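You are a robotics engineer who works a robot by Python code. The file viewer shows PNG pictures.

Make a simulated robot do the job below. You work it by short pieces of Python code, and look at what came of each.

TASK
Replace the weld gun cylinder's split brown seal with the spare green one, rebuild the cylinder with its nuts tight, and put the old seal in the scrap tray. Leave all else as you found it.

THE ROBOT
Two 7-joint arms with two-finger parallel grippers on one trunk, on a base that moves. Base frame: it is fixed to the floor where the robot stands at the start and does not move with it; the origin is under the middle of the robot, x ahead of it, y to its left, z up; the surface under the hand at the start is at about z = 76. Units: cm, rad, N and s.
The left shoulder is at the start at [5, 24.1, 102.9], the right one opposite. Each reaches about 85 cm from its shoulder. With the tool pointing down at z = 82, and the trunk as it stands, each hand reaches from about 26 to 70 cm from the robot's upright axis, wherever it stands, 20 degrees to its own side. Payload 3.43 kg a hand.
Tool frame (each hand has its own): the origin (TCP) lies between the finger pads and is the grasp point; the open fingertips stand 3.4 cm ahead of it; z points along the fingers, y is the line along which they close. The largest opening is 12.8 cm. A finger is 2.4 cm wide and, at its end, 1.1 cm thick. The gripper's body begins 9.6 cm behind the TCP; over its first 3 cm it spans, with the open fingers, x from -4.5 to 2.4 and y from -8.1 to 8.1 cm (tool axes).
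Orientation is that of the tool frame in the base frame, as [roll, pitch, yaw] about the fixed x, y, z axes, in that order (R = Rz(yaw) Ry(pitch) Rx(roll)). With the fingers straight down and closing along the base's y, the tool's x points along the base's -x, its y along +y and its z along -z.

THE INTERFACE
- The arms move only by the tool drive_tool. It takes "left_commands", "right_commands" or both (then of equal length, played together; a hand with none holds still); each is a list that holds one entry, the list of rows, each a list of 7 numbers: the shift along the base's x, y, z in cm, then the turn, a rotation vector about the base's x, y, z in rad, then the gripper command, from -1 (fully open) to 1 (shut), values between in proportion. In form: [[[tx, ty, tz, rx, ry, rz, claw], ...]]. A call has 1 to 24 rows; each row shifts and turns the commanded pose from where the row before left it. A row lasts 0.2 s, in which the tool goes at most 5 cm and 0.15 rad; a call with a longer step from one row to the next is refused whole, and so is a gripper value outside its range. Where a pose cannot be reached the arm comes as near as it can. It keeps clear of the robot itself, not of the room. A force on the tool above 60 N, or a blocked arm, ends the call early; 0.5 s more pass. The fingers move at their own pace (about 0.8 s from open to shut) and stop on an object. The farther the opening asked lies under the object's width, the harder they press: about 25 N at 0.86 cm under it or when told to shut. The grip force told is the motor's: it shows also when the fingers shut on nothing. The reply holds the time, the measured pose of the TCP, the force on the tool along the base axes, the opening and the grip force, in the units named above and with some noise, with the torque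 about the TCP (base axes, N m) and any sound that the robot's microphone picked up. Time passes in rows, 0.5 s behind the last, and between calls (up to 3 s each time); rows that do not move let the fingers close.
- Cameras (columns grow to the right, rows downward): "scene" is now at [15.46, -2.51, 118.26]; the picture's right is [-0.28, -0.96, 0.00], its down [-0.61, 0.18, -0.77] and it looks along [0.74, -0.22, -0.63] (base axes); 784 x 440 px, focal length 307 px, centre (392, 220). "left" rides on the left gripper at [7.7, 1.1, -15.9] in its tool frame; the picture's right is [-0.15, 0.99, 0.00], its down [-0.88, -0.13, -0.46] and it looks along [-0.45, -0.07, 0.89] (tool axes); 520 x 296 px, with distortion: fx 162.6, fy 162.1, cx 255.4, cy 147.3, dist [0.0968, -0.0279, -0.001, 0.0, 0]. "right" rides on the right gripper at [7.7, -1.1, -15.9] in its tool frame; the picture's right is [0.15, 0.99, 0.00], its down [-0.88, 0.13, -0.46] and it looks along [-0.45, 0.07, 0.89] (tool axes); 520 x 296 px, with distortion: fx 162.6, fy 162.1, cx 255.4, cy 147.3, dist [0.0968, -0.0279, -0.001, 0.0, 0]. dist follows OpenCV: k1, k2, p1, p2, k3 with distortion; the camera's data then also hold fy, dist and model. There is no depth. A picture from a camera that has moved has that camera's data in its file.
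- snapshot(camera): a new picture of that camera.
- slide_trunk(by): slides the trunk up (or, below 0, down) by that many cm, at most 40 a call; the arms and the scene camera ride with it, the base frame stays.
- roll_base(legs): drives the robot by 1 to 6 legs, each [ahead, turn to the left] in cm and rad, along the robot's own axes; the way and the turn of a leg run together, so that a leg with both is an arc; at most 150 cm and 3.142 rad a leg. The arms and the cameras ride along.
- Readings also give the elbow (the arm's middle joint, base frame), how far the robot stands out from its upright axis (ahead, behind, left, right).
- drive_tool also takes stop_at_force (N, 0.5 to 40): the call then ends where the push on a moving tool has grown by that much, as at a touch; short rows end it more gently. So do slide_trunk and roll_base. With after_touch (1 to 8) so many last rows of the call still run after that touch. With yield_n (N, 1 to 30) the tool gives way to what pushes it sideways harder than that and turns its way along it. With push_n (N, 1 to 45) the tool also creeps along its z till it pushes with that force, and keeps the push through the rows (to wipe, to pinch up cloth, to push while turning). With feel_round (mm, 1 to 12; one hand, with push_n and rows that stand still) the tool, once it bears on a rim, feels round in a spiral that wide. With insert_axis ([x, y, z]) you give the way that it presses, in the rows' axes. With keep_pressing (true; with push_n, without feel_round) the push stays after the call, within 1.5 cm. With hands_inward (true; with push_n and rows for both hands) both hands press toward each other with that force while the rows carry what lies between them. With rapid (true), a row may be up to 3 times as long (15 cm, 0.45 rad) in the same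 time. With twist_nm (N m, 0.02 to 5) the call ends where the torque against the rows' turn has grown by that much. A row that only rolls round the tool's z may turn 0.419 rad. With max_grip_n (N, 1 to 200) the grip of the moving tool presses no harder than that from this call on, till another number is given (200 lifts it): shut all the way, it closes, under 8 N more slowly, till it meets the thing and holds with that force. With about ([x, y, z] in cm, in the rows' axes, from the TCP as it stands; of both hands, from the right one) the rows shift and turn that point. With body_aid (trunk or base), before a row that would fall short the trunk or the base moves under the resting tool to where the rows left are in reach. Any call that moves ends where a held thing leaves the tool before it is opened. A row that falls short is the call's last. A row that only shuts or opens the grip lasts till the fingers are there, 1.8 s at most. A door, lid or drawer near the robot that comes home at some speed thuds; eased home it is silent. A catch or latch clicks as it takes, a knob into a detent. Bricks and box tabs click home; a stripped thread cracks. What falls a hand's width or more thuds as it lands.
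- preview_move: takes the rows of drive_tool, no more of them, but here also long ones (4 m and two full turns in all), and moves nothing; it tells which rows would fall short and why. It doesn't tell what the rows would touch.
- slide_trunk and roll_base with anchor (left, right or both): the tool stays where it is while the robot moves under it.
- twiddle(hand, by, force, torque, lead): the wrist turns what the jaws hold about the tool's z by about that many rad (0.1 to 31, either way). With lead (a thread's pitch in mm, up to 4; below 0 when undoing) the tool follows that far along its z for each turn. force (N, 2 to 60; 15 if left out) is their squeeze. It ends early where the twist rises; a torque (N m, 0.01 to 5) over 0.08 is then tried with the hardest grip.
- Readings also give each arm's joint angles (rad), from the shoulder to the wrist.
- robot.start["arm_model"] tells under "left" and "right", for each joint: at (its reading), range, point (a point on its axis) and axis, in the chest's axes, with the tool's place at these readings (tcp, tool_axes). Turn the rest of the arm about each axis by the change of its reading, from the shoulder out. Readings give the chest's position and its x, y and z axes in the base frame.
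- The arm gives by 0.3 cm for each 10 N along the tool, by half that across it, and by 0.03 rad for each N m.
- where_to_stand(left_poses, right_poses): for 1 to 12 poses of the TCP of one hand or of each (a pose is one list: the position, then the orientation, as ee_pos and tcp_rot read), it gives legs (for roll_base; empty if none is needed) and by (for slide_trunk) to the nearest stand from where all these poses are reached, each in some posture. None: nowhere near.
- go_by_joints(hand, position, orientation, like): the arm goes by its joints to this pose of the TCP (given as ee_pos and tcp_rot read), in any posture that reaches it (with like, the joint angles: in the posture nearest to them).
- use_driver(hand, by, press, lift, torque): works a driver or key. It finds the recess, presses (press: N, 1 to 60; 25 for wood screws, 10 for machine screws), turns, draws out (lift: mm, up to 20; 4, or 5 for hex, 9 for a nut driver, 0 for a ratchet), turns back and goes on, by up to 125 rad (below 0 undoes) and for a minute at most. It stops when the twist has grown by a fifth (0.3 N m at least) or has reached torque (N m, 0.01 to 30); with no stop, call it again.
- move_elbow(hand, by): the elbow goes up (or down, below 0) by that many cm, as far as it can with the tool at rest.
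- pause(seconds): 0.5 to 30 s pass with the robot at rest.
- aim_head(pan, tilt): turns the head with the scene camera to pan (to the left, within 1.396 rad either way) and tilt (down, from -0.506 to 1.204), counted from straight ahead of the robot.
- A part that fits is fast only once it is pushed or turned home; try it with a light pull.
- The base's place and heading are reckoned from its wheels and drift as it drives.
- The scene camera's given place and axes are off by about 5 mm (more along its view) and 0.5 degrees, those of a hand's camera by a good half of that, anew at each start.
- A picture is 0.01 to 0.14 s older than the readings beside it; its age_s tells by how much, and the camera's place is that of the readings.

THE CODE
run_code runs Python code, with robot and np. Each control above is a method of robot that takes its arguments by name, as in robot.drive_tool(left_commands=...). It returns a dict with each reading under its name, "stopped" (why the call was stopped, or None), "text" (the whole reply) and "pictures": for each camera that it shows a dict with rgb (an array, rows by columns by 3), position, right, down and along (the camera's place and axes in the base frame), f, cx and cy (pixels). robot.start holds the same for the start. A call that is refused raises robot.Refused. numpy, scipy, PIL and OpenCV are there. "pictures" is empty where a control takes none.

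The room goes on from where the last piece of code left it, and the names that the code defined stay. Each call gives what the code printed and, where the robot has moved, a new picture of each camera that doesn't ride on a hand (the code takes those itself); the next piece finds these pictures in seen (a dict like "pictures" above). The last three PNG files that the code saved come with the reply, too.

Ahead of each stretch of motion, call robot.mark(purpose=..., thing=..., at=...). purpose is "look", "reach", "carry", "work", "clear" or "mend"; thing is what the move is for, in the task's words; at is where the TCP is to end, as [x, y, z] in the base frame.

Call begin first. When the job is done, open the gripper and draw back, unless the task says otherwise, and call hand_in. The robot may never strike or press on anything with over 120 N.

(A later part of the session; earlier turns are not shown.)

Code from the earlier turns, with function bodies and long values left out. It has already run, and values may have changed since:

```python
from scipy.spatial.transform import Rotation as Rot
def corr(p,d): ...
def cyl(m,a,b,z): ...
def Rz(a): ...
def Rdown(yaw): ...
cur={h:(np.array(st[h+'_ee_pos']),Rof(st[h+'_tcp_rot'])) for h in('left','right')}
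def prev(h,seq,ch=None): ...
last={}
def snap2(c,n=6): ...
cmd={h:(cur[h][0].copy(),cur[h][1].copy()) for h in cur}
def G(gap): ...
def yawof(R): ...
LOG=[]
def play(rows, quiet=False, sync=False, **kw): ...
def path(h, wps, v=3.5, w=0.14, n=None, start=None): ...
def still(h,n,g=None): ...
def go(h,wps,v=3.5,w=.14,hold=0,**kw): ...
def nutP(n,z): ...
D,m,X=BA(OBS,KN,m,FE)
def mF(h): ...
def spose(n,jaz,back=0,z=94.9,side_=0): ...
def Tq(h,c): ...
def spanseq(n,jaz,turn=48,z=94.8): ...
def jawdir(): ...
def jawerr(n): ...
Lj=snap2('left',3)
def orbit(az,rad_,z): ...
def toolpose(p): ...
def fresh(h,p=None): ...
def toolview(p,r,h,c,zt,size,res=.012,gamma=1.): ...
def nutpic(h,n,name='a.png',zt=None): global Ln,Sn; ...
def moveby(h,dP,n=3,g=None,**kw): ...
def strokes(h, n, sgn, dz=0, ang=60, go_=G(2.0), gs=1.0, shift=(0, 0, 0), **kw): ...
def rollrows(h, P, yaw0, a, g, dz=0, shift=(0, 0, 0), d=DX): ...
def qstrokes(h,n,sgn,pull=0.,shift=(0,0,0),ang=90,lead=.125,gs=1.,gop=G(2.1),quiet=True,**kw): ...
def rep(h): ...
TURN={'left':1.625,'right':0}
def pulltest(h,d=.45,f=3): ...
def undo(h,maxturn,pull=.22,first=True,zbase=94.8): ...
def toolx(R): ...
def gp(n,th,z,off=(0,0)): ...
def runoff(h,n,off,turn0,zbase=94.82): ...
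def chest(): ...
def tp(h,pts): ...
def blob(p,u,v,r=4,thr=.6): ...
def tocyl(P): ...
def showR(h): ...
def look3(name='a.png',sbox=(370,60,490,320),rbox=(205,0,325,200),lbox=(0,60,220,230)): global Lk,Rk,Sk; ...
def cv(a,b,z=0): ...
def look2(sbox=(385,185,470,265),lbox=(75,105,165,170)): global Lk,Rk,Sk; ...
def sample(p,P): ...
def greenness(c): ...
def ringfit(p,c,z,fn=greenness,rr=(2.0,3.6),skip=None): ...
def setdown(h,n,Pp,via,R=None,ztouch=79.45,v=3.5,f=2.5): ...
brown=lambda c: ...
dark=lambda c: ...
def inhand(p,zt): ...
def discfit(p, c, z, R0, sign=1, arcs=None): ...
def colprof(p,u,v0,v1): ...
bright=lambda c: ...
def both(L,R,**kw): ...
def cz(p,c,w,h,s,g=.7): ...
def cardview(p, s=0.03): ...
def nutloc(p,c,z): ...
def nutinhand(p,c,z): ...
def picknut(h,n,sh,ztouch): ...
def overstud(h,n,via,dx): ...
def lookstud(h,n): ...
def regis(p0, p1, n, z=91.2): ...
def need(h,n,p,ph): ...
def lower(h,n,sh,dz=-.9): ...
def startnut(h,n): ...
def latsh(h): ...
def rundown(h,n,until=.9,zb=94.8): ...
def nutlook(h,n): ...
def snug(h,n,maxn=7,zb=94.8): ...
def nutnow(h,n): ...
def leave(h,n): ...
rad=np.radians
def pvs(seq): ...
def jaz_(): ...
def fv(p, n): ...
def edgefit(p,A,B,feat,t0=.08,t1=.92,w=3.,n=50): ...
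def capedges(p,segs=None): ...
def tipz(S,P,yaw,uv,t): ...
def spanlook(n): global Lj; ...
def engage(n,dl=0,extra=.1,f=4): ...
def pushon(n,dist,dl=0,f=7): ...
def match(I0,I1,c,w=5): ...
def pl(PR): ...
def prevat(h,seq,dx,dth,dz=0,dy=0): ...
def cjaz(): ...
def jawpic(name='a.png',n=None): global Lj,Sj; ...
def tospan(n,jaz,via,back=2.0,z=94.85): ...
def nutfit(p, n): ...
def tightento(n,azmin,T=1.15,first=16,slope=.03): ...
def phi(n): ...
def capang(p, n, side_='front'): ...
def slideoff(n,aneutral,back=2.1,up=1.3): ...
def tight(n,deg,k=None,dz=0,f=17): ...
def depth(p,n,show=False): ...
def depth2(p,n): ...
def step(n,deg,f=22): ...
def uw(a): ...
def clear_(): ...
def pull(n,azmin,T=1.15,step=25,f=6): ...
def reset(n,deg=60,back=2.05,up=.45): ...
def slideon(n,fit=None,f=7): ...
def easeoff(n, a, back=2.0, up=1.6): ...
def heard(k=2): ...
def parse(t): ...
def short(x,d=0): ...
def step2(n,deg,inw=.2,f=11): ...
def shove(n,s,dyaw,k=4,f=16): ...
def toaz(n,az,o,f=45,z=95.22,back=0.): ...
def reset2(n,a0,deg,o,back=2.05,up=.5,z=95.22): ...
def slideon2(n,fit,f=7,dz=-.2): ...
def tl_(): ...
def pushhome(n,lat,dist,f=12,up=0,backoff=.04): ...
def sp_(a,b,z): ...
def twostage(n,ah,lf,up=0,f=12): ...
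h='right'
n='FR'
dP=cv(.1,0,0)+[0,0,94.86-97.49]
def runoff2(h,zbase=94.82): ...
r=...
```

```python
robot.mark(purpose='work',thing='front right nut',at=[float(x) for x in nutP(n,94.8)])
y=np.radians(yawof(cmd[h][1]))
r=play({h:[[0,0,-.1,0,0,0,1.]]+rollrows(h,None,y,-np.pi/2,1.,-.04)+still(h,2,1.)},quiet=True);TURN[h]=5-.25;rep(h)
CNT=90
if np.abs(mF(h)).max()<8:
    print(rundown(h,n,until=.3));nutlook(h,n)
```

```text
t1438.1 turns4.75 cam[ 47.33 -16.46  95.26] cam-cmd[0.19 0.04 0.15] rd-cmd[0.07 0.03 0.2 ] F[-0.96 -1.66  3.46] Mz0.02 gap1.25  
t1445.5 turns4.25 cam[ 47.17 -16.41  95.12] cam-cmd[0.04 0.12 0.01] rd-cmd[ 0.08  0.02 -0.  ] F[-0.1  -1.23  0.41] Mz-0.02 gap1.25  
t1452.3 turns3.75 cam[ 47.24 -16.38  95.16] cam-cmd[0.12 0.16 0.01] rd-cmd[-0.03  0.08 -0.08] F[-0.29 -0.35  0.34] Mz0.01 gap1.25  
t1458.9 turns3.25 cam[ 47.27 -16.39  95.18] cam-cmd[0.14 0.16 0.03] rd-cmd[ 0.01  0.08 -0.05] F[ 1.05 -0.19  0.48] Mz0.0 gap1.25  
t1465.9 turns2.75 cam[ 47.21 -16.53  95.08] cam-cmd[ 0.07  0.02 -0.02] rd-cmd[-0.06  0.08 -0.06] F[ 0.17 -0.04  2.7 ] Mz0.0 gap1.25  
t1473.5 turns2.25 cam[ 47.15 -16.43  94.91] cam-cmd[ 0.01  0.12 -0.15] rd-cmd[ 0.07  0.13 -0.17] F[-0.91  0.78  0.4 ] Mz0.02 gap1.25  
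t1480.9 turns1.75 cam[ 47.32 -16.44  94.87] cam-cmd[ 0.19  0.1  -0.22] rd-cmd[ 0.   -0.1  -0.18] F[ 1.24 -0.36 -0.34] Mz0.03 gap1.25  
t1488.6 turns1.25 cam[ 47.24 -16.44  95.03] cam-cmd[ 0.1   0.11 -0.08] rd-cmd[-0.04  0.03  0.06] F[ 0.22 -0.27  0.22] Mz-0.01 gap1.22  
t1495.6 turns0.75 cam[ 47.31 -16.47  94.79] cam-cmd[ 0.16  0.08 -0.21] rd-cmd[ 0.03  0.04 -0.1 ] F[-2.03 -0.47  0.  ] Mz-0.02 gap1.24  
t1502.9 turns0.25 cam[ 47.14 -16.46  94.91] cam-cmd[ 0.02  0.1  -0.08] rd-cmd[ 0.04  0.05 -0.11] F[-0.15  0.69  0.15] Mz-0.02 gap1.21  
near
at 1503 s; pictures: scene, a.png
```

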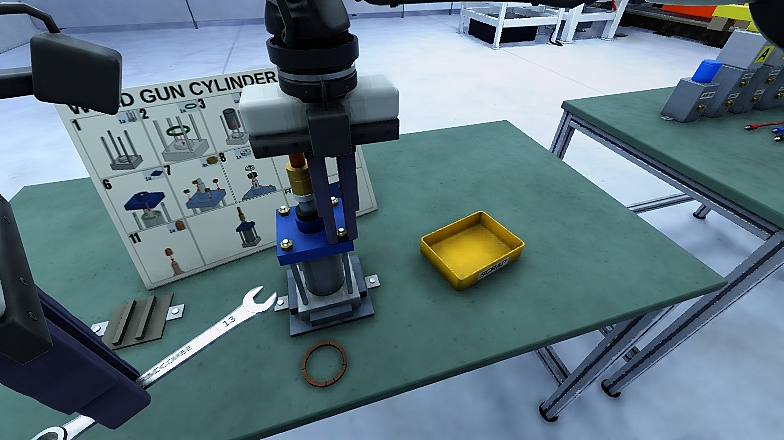

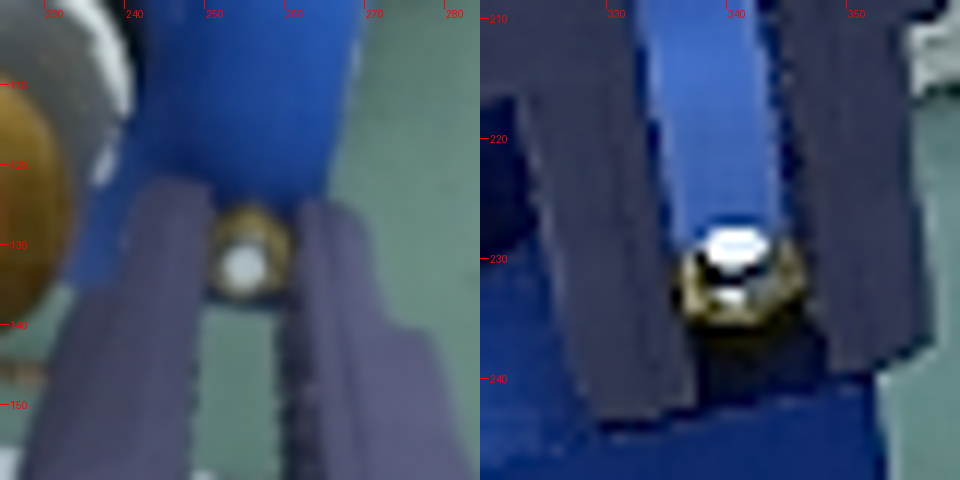

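```python
print(snug(h,n,maxn=4));print('yaw',round(yawof(cur[h][1])-np.degrees(m['psi']),1),last[h+'_moment'],last[h+'_finger_gap']);nutlook(h,n)
```

```text
t1506.7 turns0.00 cam[ 47.15 -16.47  94.82] cam-cmd[ 0.03  0.07 -0.1 ] rd-cmd[ 0.08  0.04 -0.22] F[0.7  0.59 0.28] Mz0.02 gap1.38  
t1510.1 turns-0.25 cam[ 47.18 -16.69  94.78] cam-cmd[0.02 0.09 0.03] rd-cmd[0. 0. 0.] F[ 0.1 -0.4  1. ] Mz0.04 gap1.26 stopped in row 9 (right hand): the torque grew by the amount asked; the commanded pose is now the measured one 
snug
yaw 70.2 [0.05, 0.03, 0.04] 1.26
at 1510 s; pictures: scene, a.png
```

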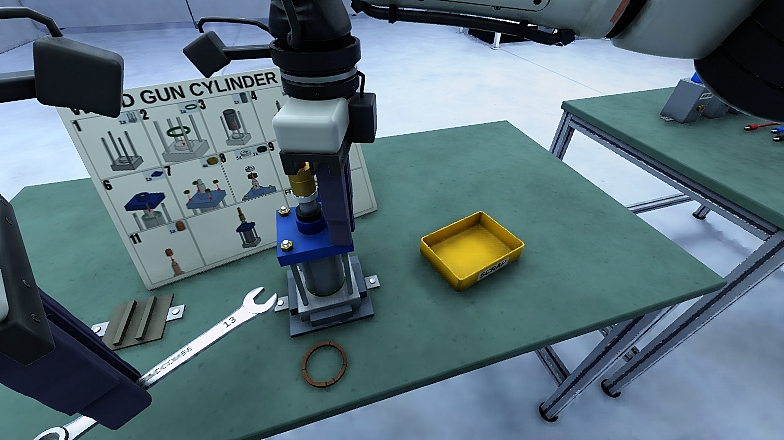

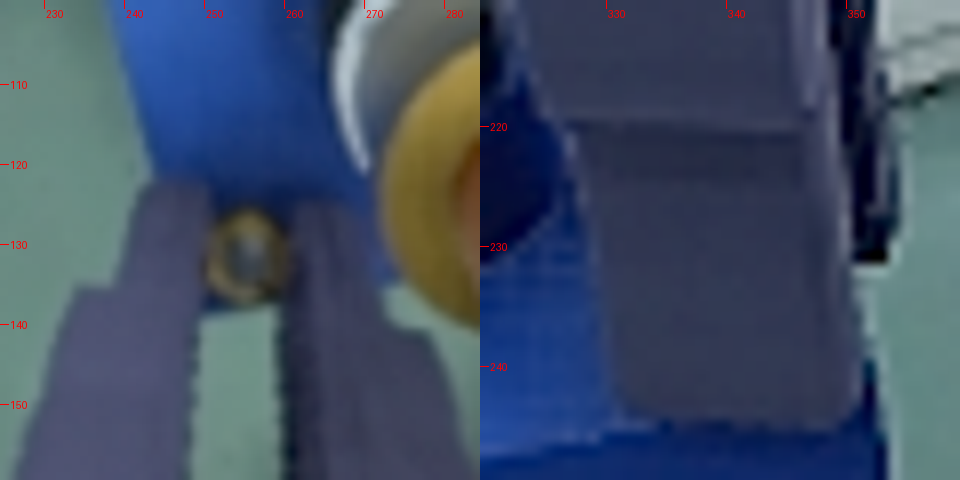

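```python
h='right'
r=leave(h,n);print(tocyl(cur[h][0]))
Rw_=Rdown(rad(100)+m['psi']);Pw_=cyl(m,-5,-24,98)
rr=path('right',[(cyl(m,-3.8,-9,98.2),None,G(3)),(Pw_,Rw_,G(5))],v=3.5)
tgt=sp_(11,2.0,94.95)
cmd['left']=(cmd['left'][0],Rz(rad(yawof(cmd['left'][1])-yawof(cur['left'][1])))@cur['left'][1])
rl=path('left',[sp_(-20,8,96.6),sp_(5,3.6,95.4),tgt],v=3.)
lead=4;N_=max(len(rr),len(rl)+lead)+2
rl=still('left',lead,1.)+rl;rl+=still('left',N_-len(rl),1.);rr+=still('right',N_-len(rr),rr[-1][6])
robot.mark(purpose='reach',thing='front right nut',at=[float(x) for x in tgt[0]])
r=play({'left':rl,'right':rr},quiet=True);print(r['stopped'])
h='left';print(tocyl(cur[h][0]),np.round(mF(h),1),tl_())
spanlook(n);ft=nutfit(Lj,n);print(np.round(ft,2))
```

```text
[-3.31 -3.6  97.36]
None
[-16.47  -3.18  94.98] [-0.  -0.4 -1.3] [-0.  -0.1]
cam [-16.5   -3.18  95.02] jaw az 11.6 err [ 2.13 -0.18]
[ 2.1  -0.29  2.96]
at 1515 s; pictures: scene, a.png
```

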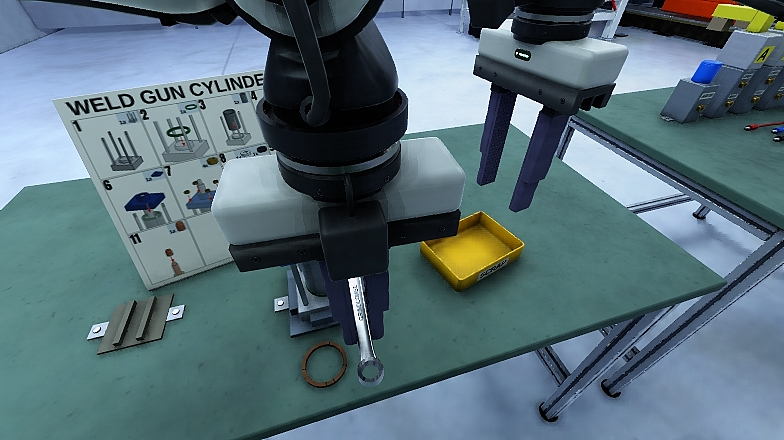

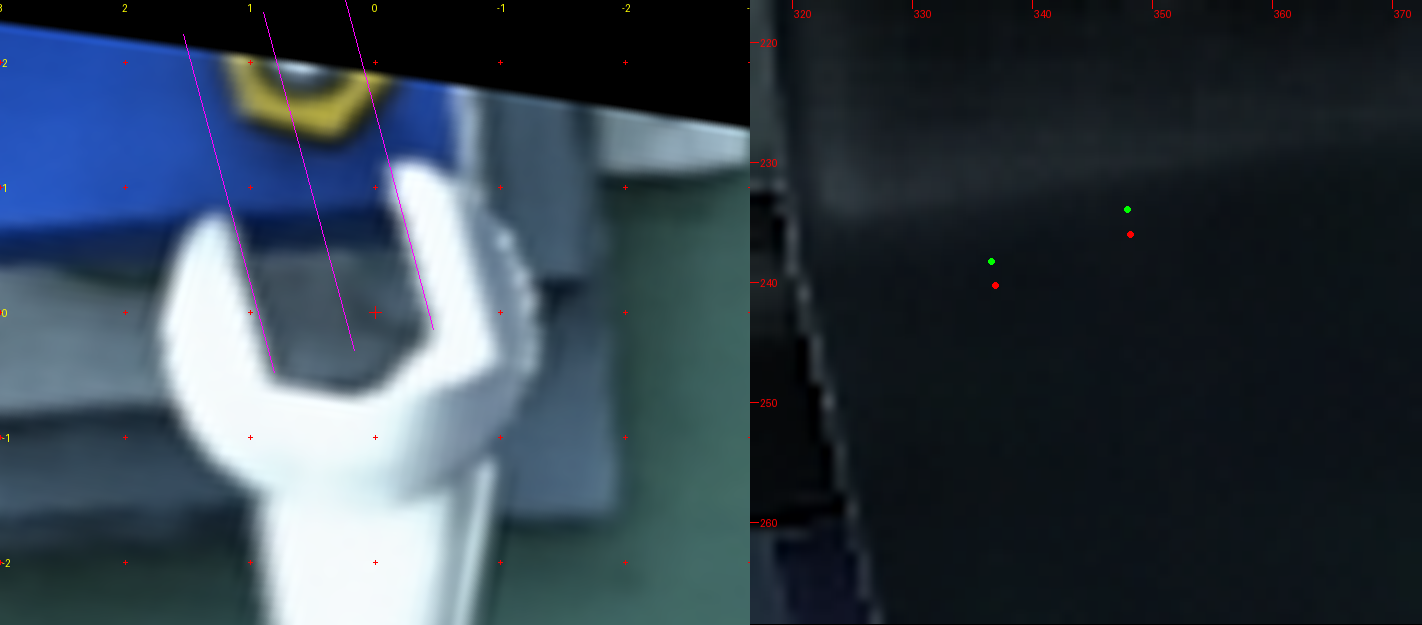

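```python
robot.mark(purpose='work',thing='front right nut',at=[float(x) for x in spose('FR',-55,0,94.85)[0]])
ft=twostage('FR',2.1,-.26,up=-.04)
if abs(ft[0])<.2 and abs(ft[1])<.2:
    OFR=cur[h][0]*0
    d_=parse(LOG[-1]);Pq_=cmd[h][0];OFR=Pq_-spose('FR',cjaz(),ft[0],Pq_[2])[0];OFR[2]=0;print('OFR',OFR)
    T=toaz('FR',-10,OFR,z=94.87,f=16)
```

```text
[-14.38  -2.99  94.99] [-1.2 -0.2 -0.7] [ 0.  -0.2]
cam [-14.48  -2.9   95.09] jaw az 11.5 err [ 0.1  -0.02]
[ 0.01 -0.02  0.64]
OFR [ 0.05 -0.14  0.  ]
jaw az -9.2 T 0.43 Frad 1.4 Fz -0.1  [-13.45   1.    94.96] gap 1.2
nut (np.float64(-5.7), array([0.05, 0.04, 3.43])) []
at 1520 s; pictures: scene, a.png
```

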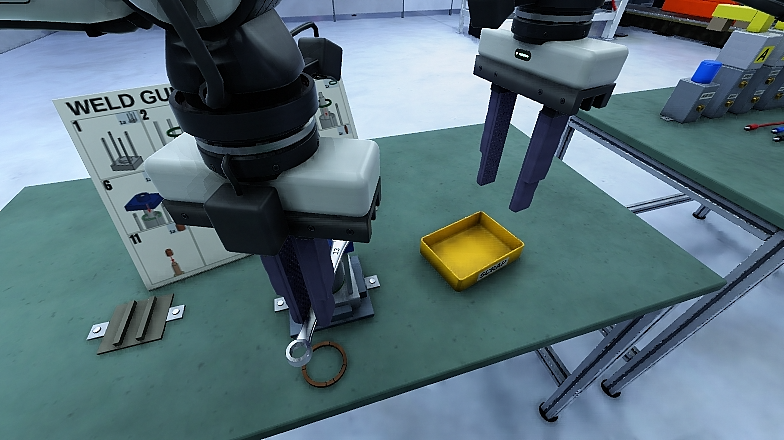

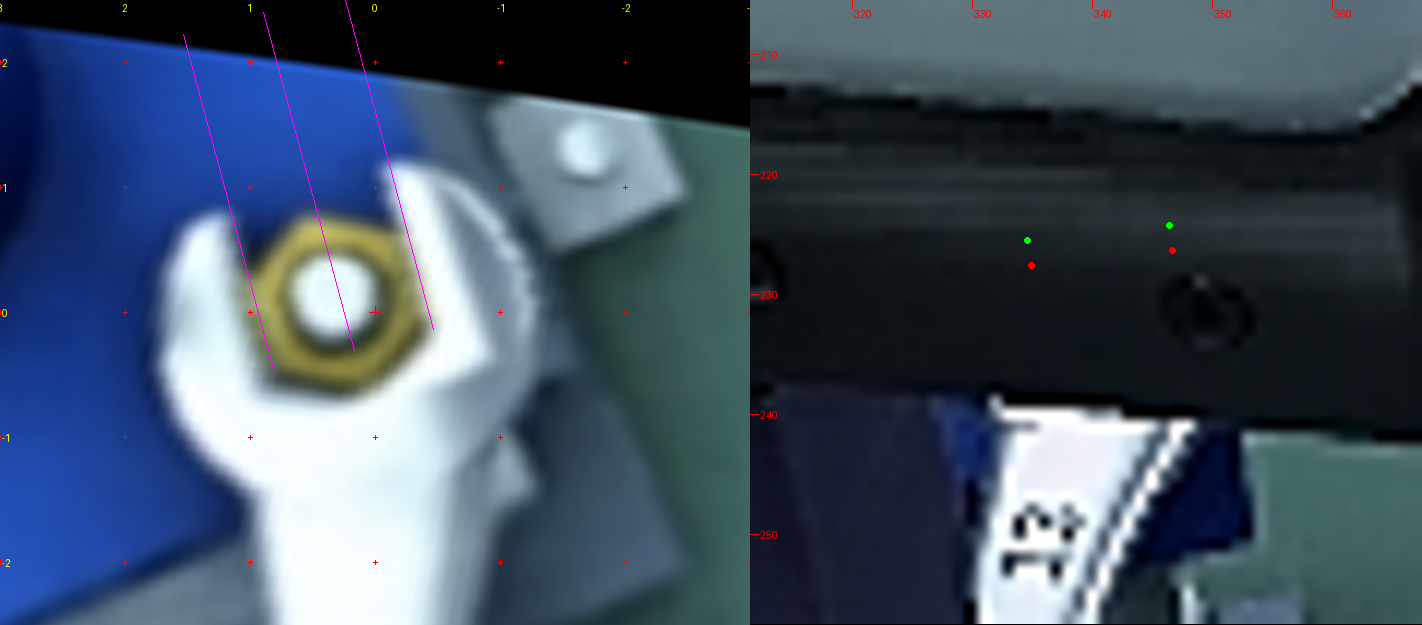

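```python
T=toaz('FR',-33,OFR,z=94.87,f=14)
if not last.get('stopped') and T<1.5: T=toaz('FR',-55,OFR,z=94.87,f=14)
```

```text
jaw az -32.1 T 0.78 Frad 1.5 Fz -0.1  [-11.09   4.58  94.87] gap 1.2
nut (np.float64(-28.6), array([0.06, 0.09, 3.28])) []
jaw az -54.0 T 1.18 Frad 0.8 Fz 0.4  [-7.78  7.01 94.97] gap 1.21
nut (np.float64(-50.9), array([0.1 , 0.16, 2.98])) []
at 1525 s; pictures: scene, a.png
```

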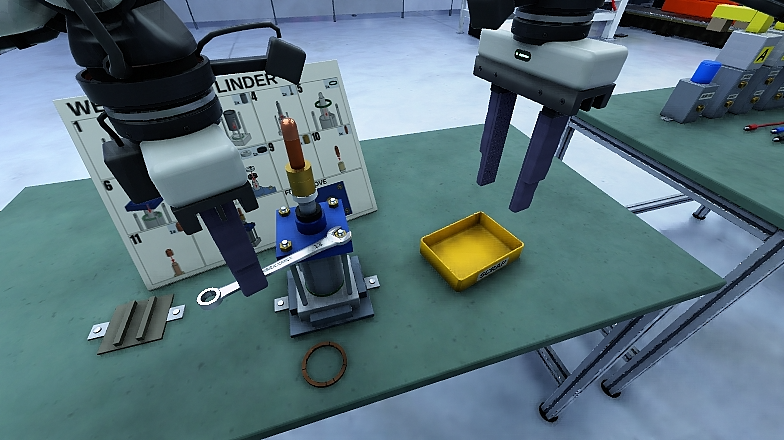

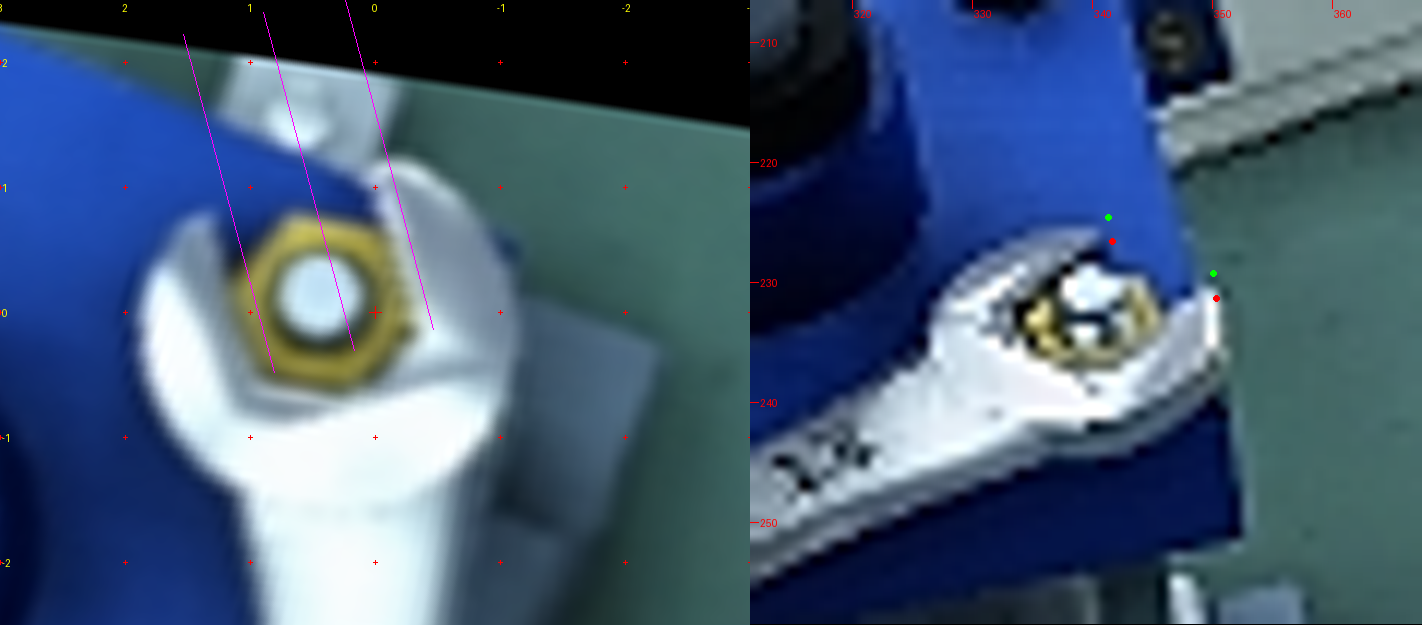

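```python
T=toaz('FR',-52.0,OFR,z=94.87)
if abs(T)<.35:
    robot.mark(purpose='work',thing='front right nut',at=[float(x) for x in spose('FR',9,2,94.9)[0]])
    a0=jaz_()+nutfit(Lj,n)[2]-.5+(cjaz()-jaz_());print('a0',a0,tl_())
    cmd[h]=(cmd[h][0],Rz(rad(yawof(cmd[h][1])-yawof(cur[h][1])))@cur[h][1])
    ft=reset2('FR',a0,60,OFR,z=94.85,back=1.95,up=.35);print(tl_())
```

```text
jaw az -51.6 T -0.07 Frad 2.6 Fz -0.4  [-7.98  6.82 94.92] gap 1.2
nut (np.float64(-49.7), array([ 0.04, -0.  ,  1.66])) []
a0 -50.83606611727878 [0.1 0.2]
 [-16.35  -2.92  94.98] [ 0.2  0.1 -0.4]
cam [-16.44  -2.84  95.13] jaw az 9.7 err [ 2.09 -0.07]
[ 1.94 -0.01 -1.31]
[ 0.2 -0.1]
at 1534 s; pictures: scene, a.png
```

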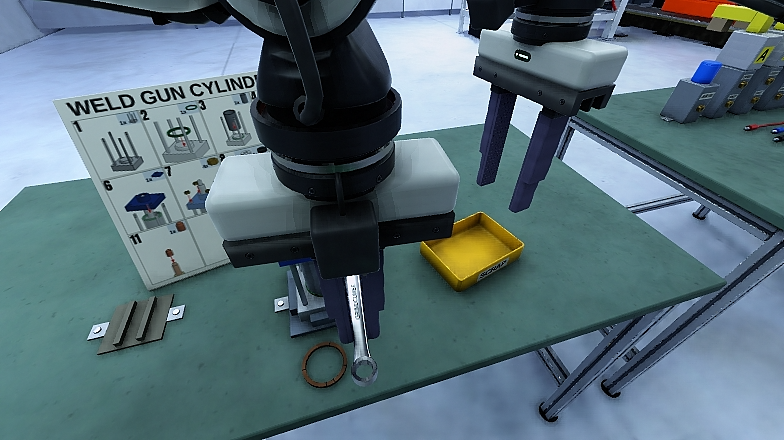

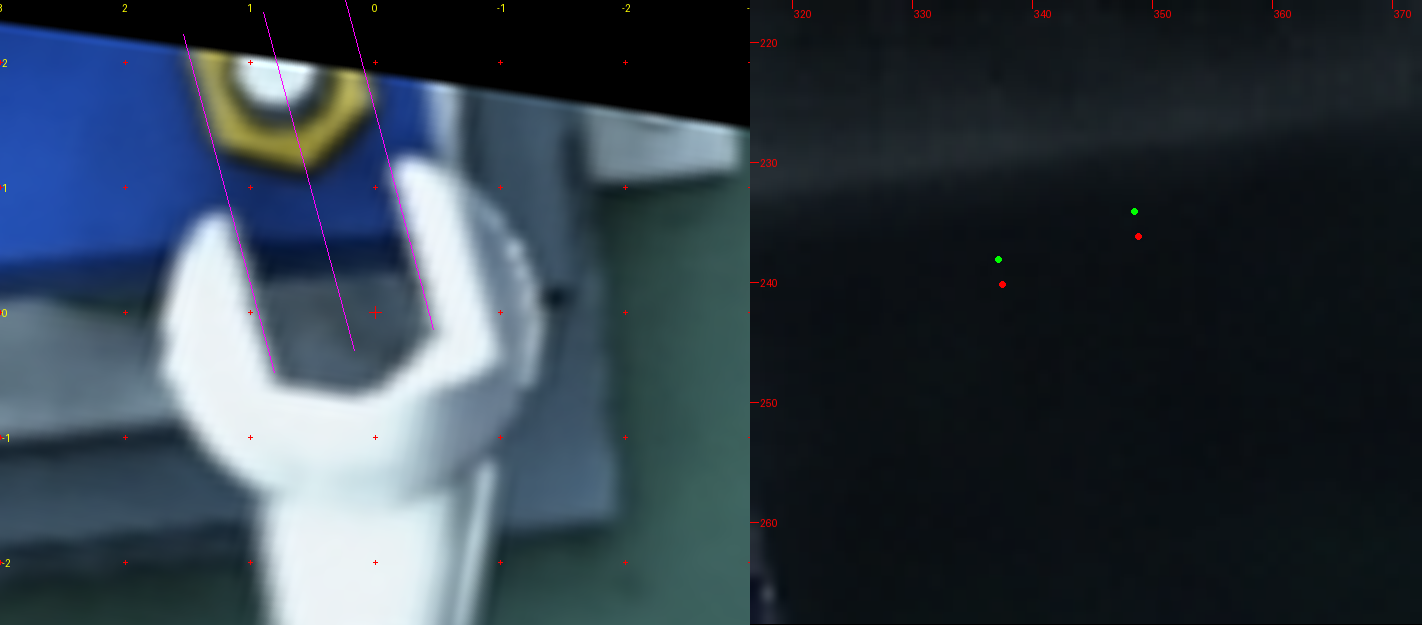

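```python
robot.mark(purpose='work',thing='front right nut',at=[float(x) for x in spose('FR',-50,0,94.9)[0]])
ft=twostage('FR',1.96,-.02,up=-.05)
if abs(ft[0])<.2 and abs(ft[1])<.2:
    T=toaz('FR',-10,OFR,z=94.87,f=22)
    if not last.get('stopped') and T<2: T=toaz('FR',-30,OFR,z=94.87,f=13)
    if not last.get('stopped') and T<2.3: T=toaz('FR',-50,OFR,z=94.87,f=14)
```

```text
[-14.45  -2.51  95.04] [-1.6  1.2  0.4] [ 0.2 -0.1]
cam [-14.47  -2.59  94.9 ] jaw az 10.0 err [ 0.1  -0.03]
[-0.02  0.01  1.03]
jaw az -8.7 T 1.43 Frad 4.9 Fz 0.8  [-13.77   0.74  95.02] gap 1.23
nut (np.float64(-4.4), array([0.06, 0.28, 4.3 ])) []
jaw az -28.6 T 1.83 Frad 5.5 Fz 0.1  [-11.81   4.06  94.9 ] gap 1.24
nut (np.float64(-24.5), array([0.11, 0.34, 4.16])) []
jaw az -48.8 T 2.24 Frad 4.3 Fz 1.5  [-8.74  6.38 94.87] gap 1.27
nut (np.float64(-44.6), array([0.08, 0.41, 4.09])) []
at 1544 s; pictures: scene, a.png
```

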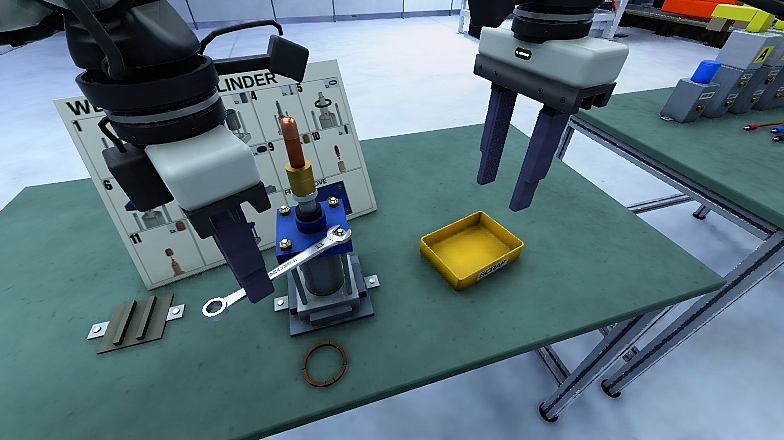

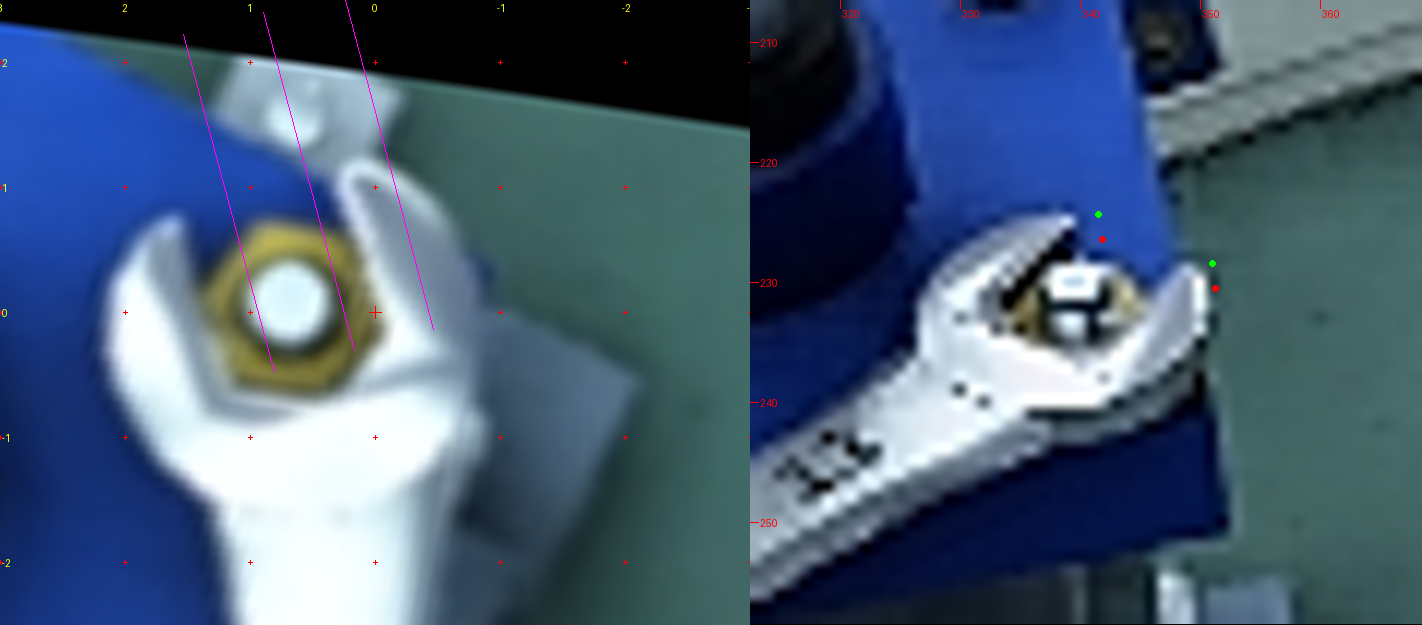

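```python
for i in (299,300,303,309,310,312,313,316,318,342,343,346,348):
    d_=parse(LOG[i]);R=Rot.from_euler('xyz',d_['left_tcp_rot']).as_matrix();y_=rad(yawof(R))
    e=Rz(-y_)@Rot.from_matrix(R@Rdown(y_).T).as_rotvec()
    print(i,tocyl(d_['left_ee_pos']),'az %.0f'%((yawof(R)+15-np.degrees(m['psi'])+180)%360-180),'tilt',np.round(np.degrees(e[:2]),1),d_['left_joint angles'],d_['robot x, y, heading'])
print(cjaz(),jaz_())
```

```text
299 [ 5.4  13.22 96.26] az -120 tilt [0.7 0.1] [ 1.99  0.84 -1.6   1.67 -1.26  1.81 -1.19] [ 7.55 -0.77 -0.54]
300 [ 9.14  8.27 94.74] az -105 tilt [0.7 0. ] [ 1.95  0.66 -1.64  1.47 -1.29  1.75 -0.98] [ 7.55 -0.77 -0.54]
303 [14.47 -3.83 94.6 ] az -169 tilt [0.9 0.1] [ 1.85  0.17 -1.58  0.8  -1.39  1.78 -2.27] [ 7.55 -0.77 -0.54]
309 [13.62 -7.29 94.5 ] az 172 tilt [-1.1 -0.5] [ 1.84  0.03 -1.57  0.65 -1.42  1.81 -2.61] [ 7.55 -0.78 -0.54]
310 [13.65 -7.29 94.47] az 169 tilt [-2.  -0.7] [ 1.84  0.   -1.57  0.61 -1.44  1.82 -2.68] [ 7.55 -0.77 -0.54]
312 [15.98 -6.57 96.19] az 177 tilt [0.4 0.1] [ 1.86 -0.08 -1.58  0.34 -1.44  1.83 -2.73] [ 7.55 -0.77 -0.54]
313 [ 4.19 16.3  94.9 ] az -83 tilt [0.3 0.2] [ 1.97  0.94 -1.58  1.77 -1.28  1.82 -0.56] [ 7.55 -0.77 -0.54]
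316 [ 7.24 13.61 94.64] az -101 tilt [-2.7 -0.3] [ 1.9   0.8  -1.56  1.56 -1.3   1.85 -0.94] [ 7.56 -0.78 -0.54]
318 [ 6.69 15.83 96.16] az -94 tilt [ 0.3 -0.1] [ 1.94  0.89 -1.54  1.64 -1.31  1.86 -0.81] [ 7.55 -0.77 -0.54]
342 [-7.52 15.85 96.8 ] az -60 tilt [ 0.1 -0.1] [ 2.07  1.03 -1.49  2.15 -1.07  1.84  0.18] [ 7.55 -0.77 -0.54]
343 [12.27  6.36 94.92] az -122 tilt [0.5 0.1] [ 1.88  0.55 -1.57  1.26 -1.37  1.8  -1.35] [ 7.55 -0.77 -0.54]
346 [11.84  3.69 95.08] az -129 tilt [-1.6 -0.5] [ 1.87  0.45 -1.56  1.17 -1.36  1.83 -1.48] [ 7.56 -0.78 -0.54]
348 [12.63  5.79 96.64] az -124 tilt [0.4 0.3] [ 1.9   0.51 -1.55  1.2  -1.37  1.83 -1.41] [ 7.55 -0.77 -0.54]
-50.0 -48.65520680931496
at 1544 s; pictures: none, as the robot has not moved
```

```python
T=toaz('FR',-45.3,OFR,z=94.85)
if abs(T)<.35:
    a0=jaz_()+nutfit(Lj,n)[2]-.5+(cjaz()-jaz_())
    cmd[h]=(cmd[h][0],Rz(rad(yawof(cmd[h][1])-yawof(cur[h][1])))@cur[h][1])
    robot.mark(purpose='clear',thing='front right nut',at=[float(x) for x in sp_(a0,2.2,95.6)[0]])
    r=go(h,[sp_(a0,.05,94.85),sp_(a0,1.3,94.95),sp_(a0-1,2.2,95.6)],v=1.6,quiet=True,stop_at_force=10)
    print('stopped' if r['stopped'] else '',tocyl(cur[h][0]),np.round(mF(h),1))
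    if not r['stopped']:
        n='BR'
        wps=[(*spose(*w),1.) for w in (('FR',-52,5.5,96.8),('FL',-70,3.5,97),('BL',-95,3.5,97),('BR',-116,6.,96.7),('BR',-123.5,2.5,95.7),('BR',-124,2.0,94.9))]
        t=prev(h,[w[:2] for w in wps])['text'];print(t[:300])
        if t.startswith('every'):
            robot.mark(purpose='carry',thing='spanner to the back right nut',at=[float(x) for x in wps[-1][0]])
            r=go(h,wps,hold=2,quiet=True);print(tocyl(cur[h][0]),np.round(mF(h),1),tl_())
            spanlook(n);ft=nutfit(Lj,n);print(np.round(ft,2))
```

```text
jaw az -45.0 T 0.04 Frad 5.4 Fz 0.7  [-8.98  6.29 94.88] gap 1.22
nut (np.float64(-43.7), array([0.01, 0.01, 1.28])) []
 [-10.52   7.63  95.63] [ 0.4  0.2 -0.5]
every row is in reach
[12.55  5.83 94.92] [-0.2  0.  -1.1] [-0.  -0.3]
cam [12.36  5.83 95.18] jaw az -123.4 err [1.84 0.08]
[ 2.04 -0.11  3.81]
at 1549 s; pictures: scene, a.png
```

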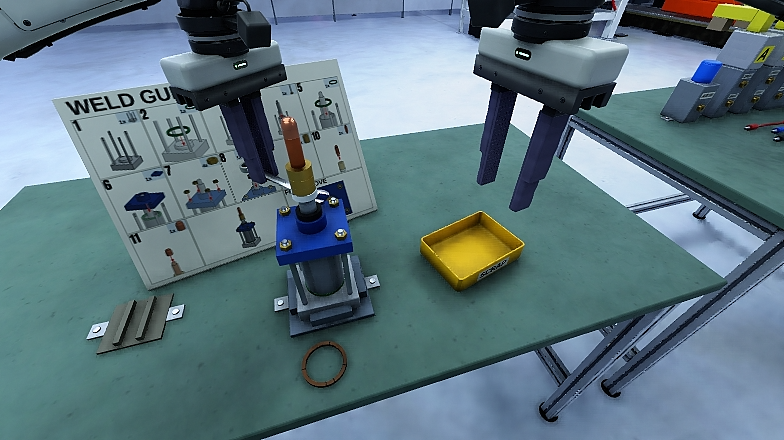

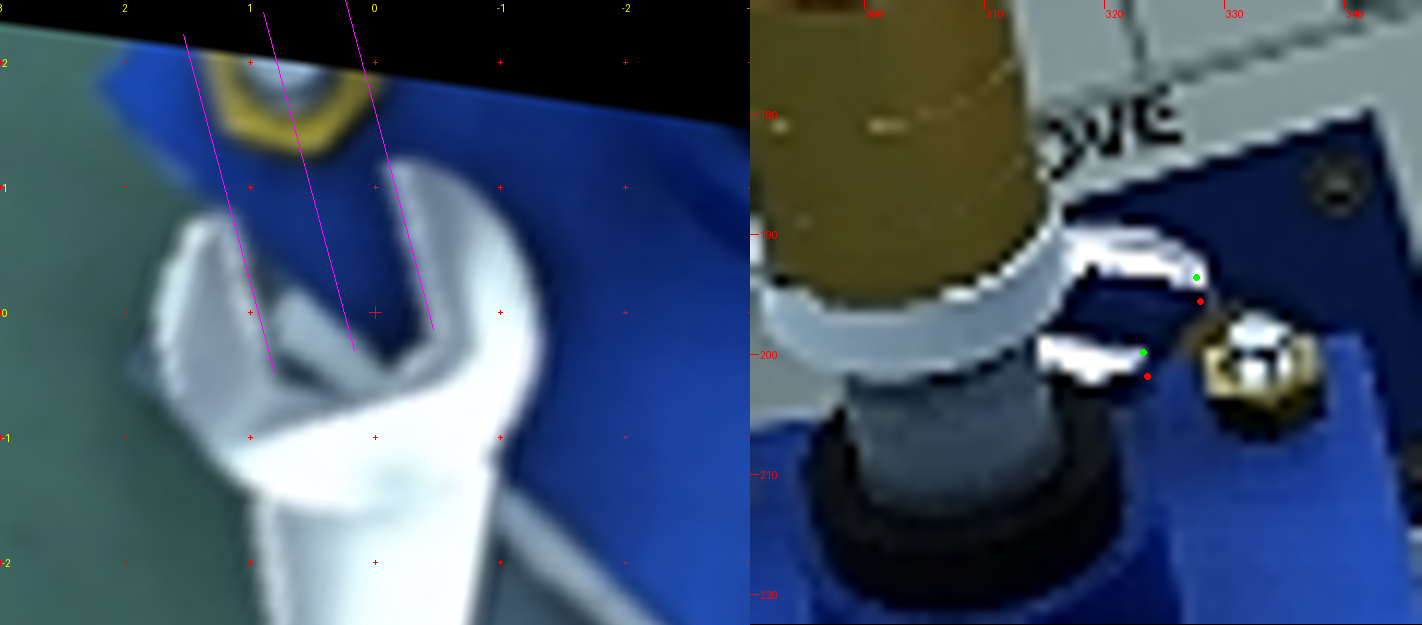

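```python
n='BR'
robot.mark(purpose='work',thing='back right nut',at=[float(x) for x in spose(n,-180,0,94.75)[0]])
ft=twostage(n,2.04,-.08,up=-.2)
def seto(n,ft):
    Pq_=cmd[h][0];o=Pq_-spose(n,cjaz(),ft[0],Pq_[2])[0];o[2]=0;return o
if abs(ft[0])<.2 and abs(ft[1])<.2:
    OB=seto(n,ft);ZB=cmd[h][0][2];print('OB',OB,ZB)
    T=toaz(n,-139,OB,z=ZB,f=15)
```

```text
[11.35  4.26 94.73] [ 0.9  0.  -1. ] [-0.  -0.3]
cam [11.32  4.23 94.85] jaw az -123.3 err [-0.08  0.05]
[ 0.02 -0.01  1.42]
OB [-0.09  0.    0.  ] 94.7
jaw az -128.1 T 1.12 Frad -0.1 Fz 1.2 stopped [11.77  3.62 94.71] gap 1.24
nut (np.float64(-122.5), array([0.06, 0.29, 5.61])) []
at 1554 s; pictures: scene, a.png
```

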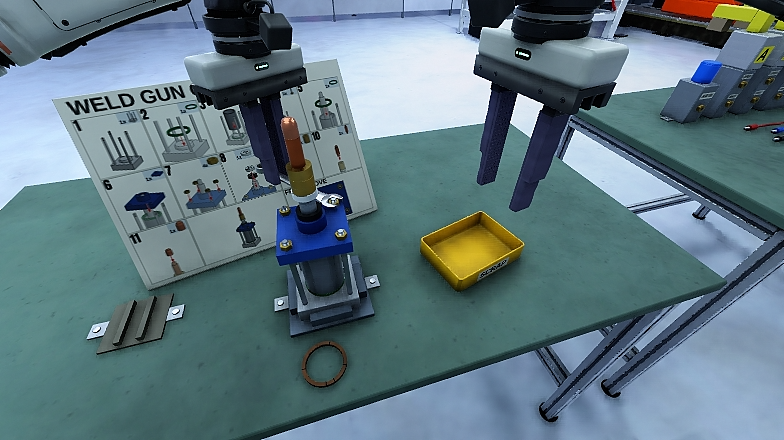

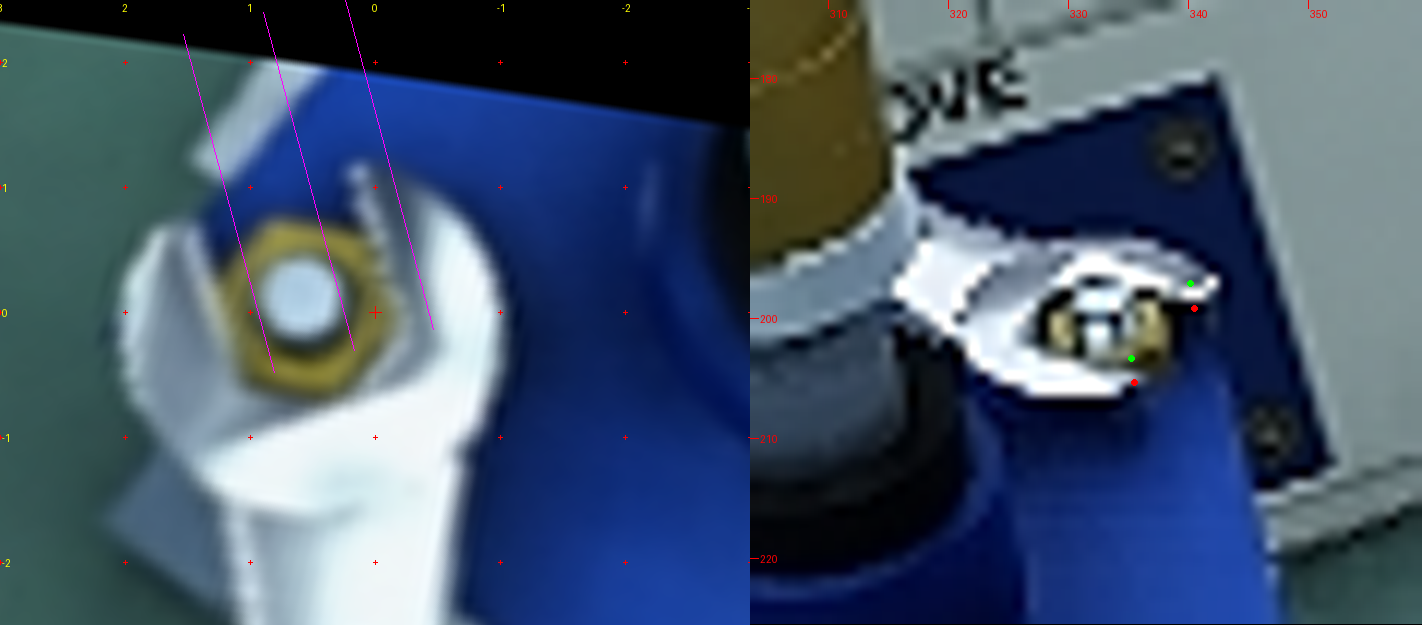

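```python
print(tl_(),cjaz())
T=toaz(n,-115,OB,z=ZB+.02,f=40)
```

```text
[-1.5 -0.5] -128.09133589016517
jaw az -116.0 T -0.13 Frad 1.2 Fz -0.7  [10.29  5.18 94.78] gap 1.21
nut (np.float64(-117.7), array([ 0.04,  0.06, -1.72])) []
at 1555 s; pictures: scene, a.png
```

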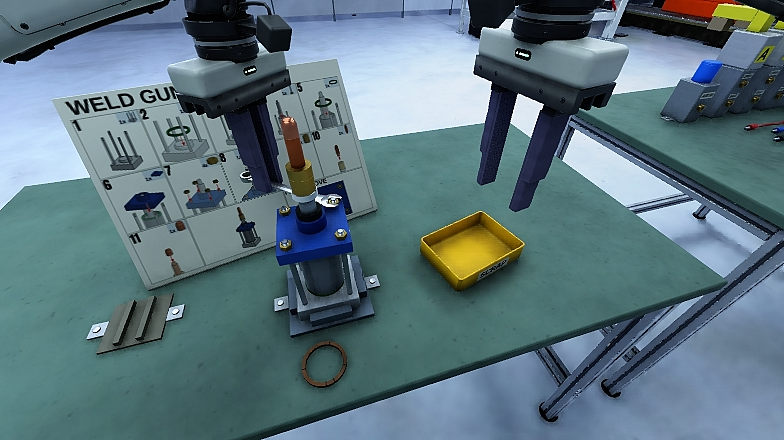

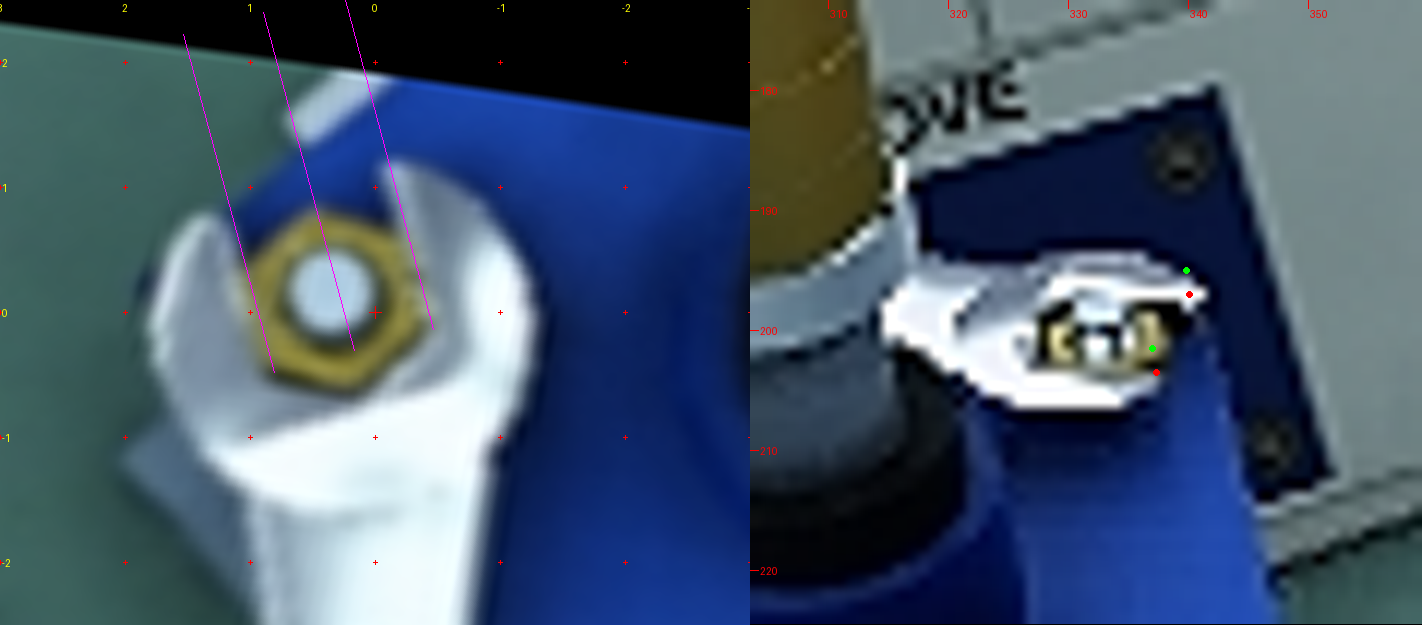

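```python
T=toaz(n,-108,OB,z=ZB+.02,f=25)
def capyaw():
    s=snap2('scene',3);q=corr(s,D['scene']);Ns=[tocyl(nutloc(dict(s,cam='scene'),nutP(k,0),91.85)[0]) for k in('FL','FR')]
    d=Ns[0]-Ns[1];return round(np.degrees(np.arctan2(-d[0],d[1])),1)
try: print('cap yaw',capyaw())
except Exception as e: print(e)
```

```text
jaw az -108.7 T -0.04 Frad 0.6 Fz -0.5  [ 9.11  6.06 94.66] gap 1.21
nut (np.float64(-110.9), array([ 0.02,  0.03, -2.2 ])) []
cap yaw -0.7
at 1557 s; pictures: scene, a.png
```

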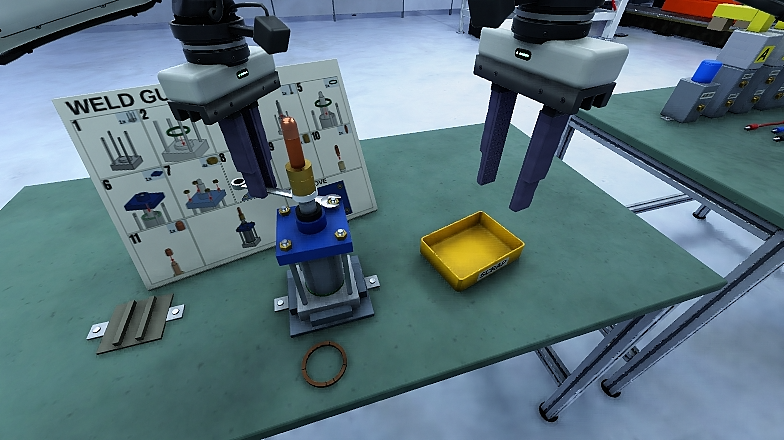

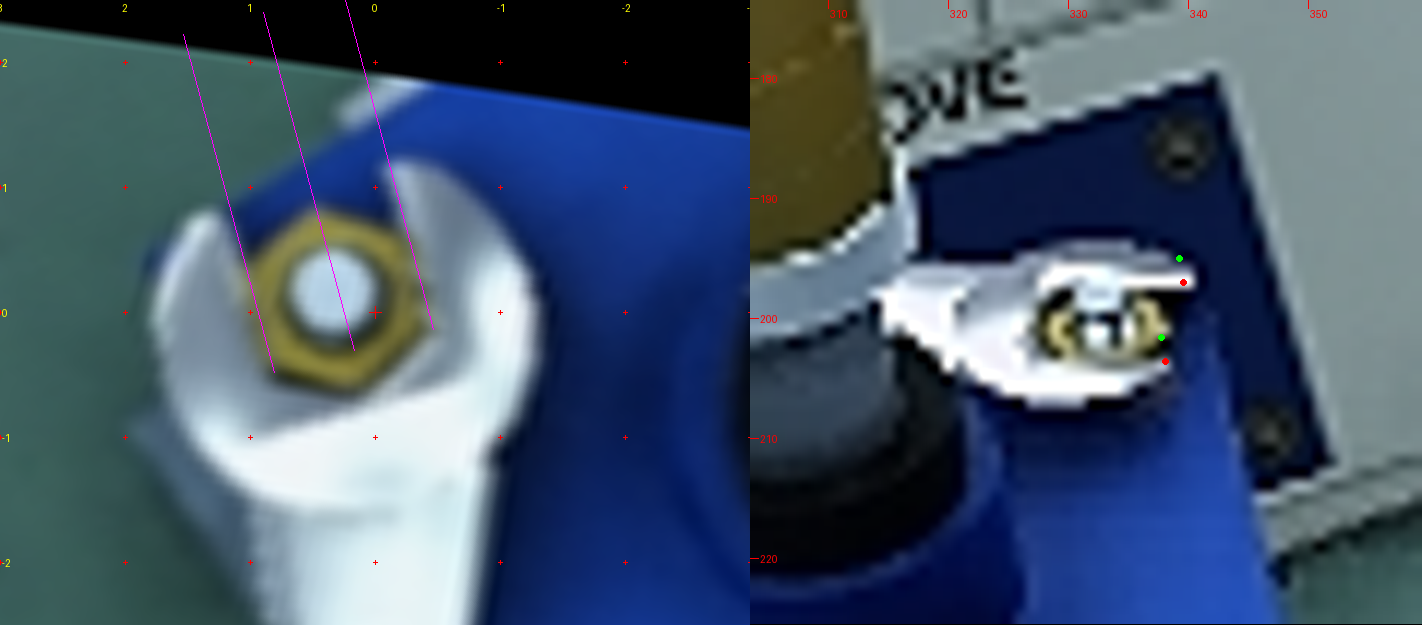

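```python
robot.mark(purpose='mend',thing='back right nut',at=[float(x) for x in spose(n,-135,0,94.9)[0]])
cmd[h]=(cmd[h][0],Rz(rad(yawof(cmd[h][1])-yawof(cur[h][1])))@cur[h][1]);print(tl_())
r=go(h,[(spose(n,-110.5,0,ZB+.24)[0]+OB,spose(n,-110.5,0,0)[1],1.)],v=1,quiet=True,hold=1)
jawpic('b.png')
T=toaz(n,-134,OB,z=ZB+.24,f=19)
```

```text
[-1.  -0.3]
jaw az -129.8 T 1.33 Frad -1.7 Fz -2.2 stopped [11.9   3.68 94.85] gap 1.3
nut (np.float64(-123.8), array([0.13, 0.59, 5.9 ])) []
at 1560 s; pictures: scene, b.png, a.png
```

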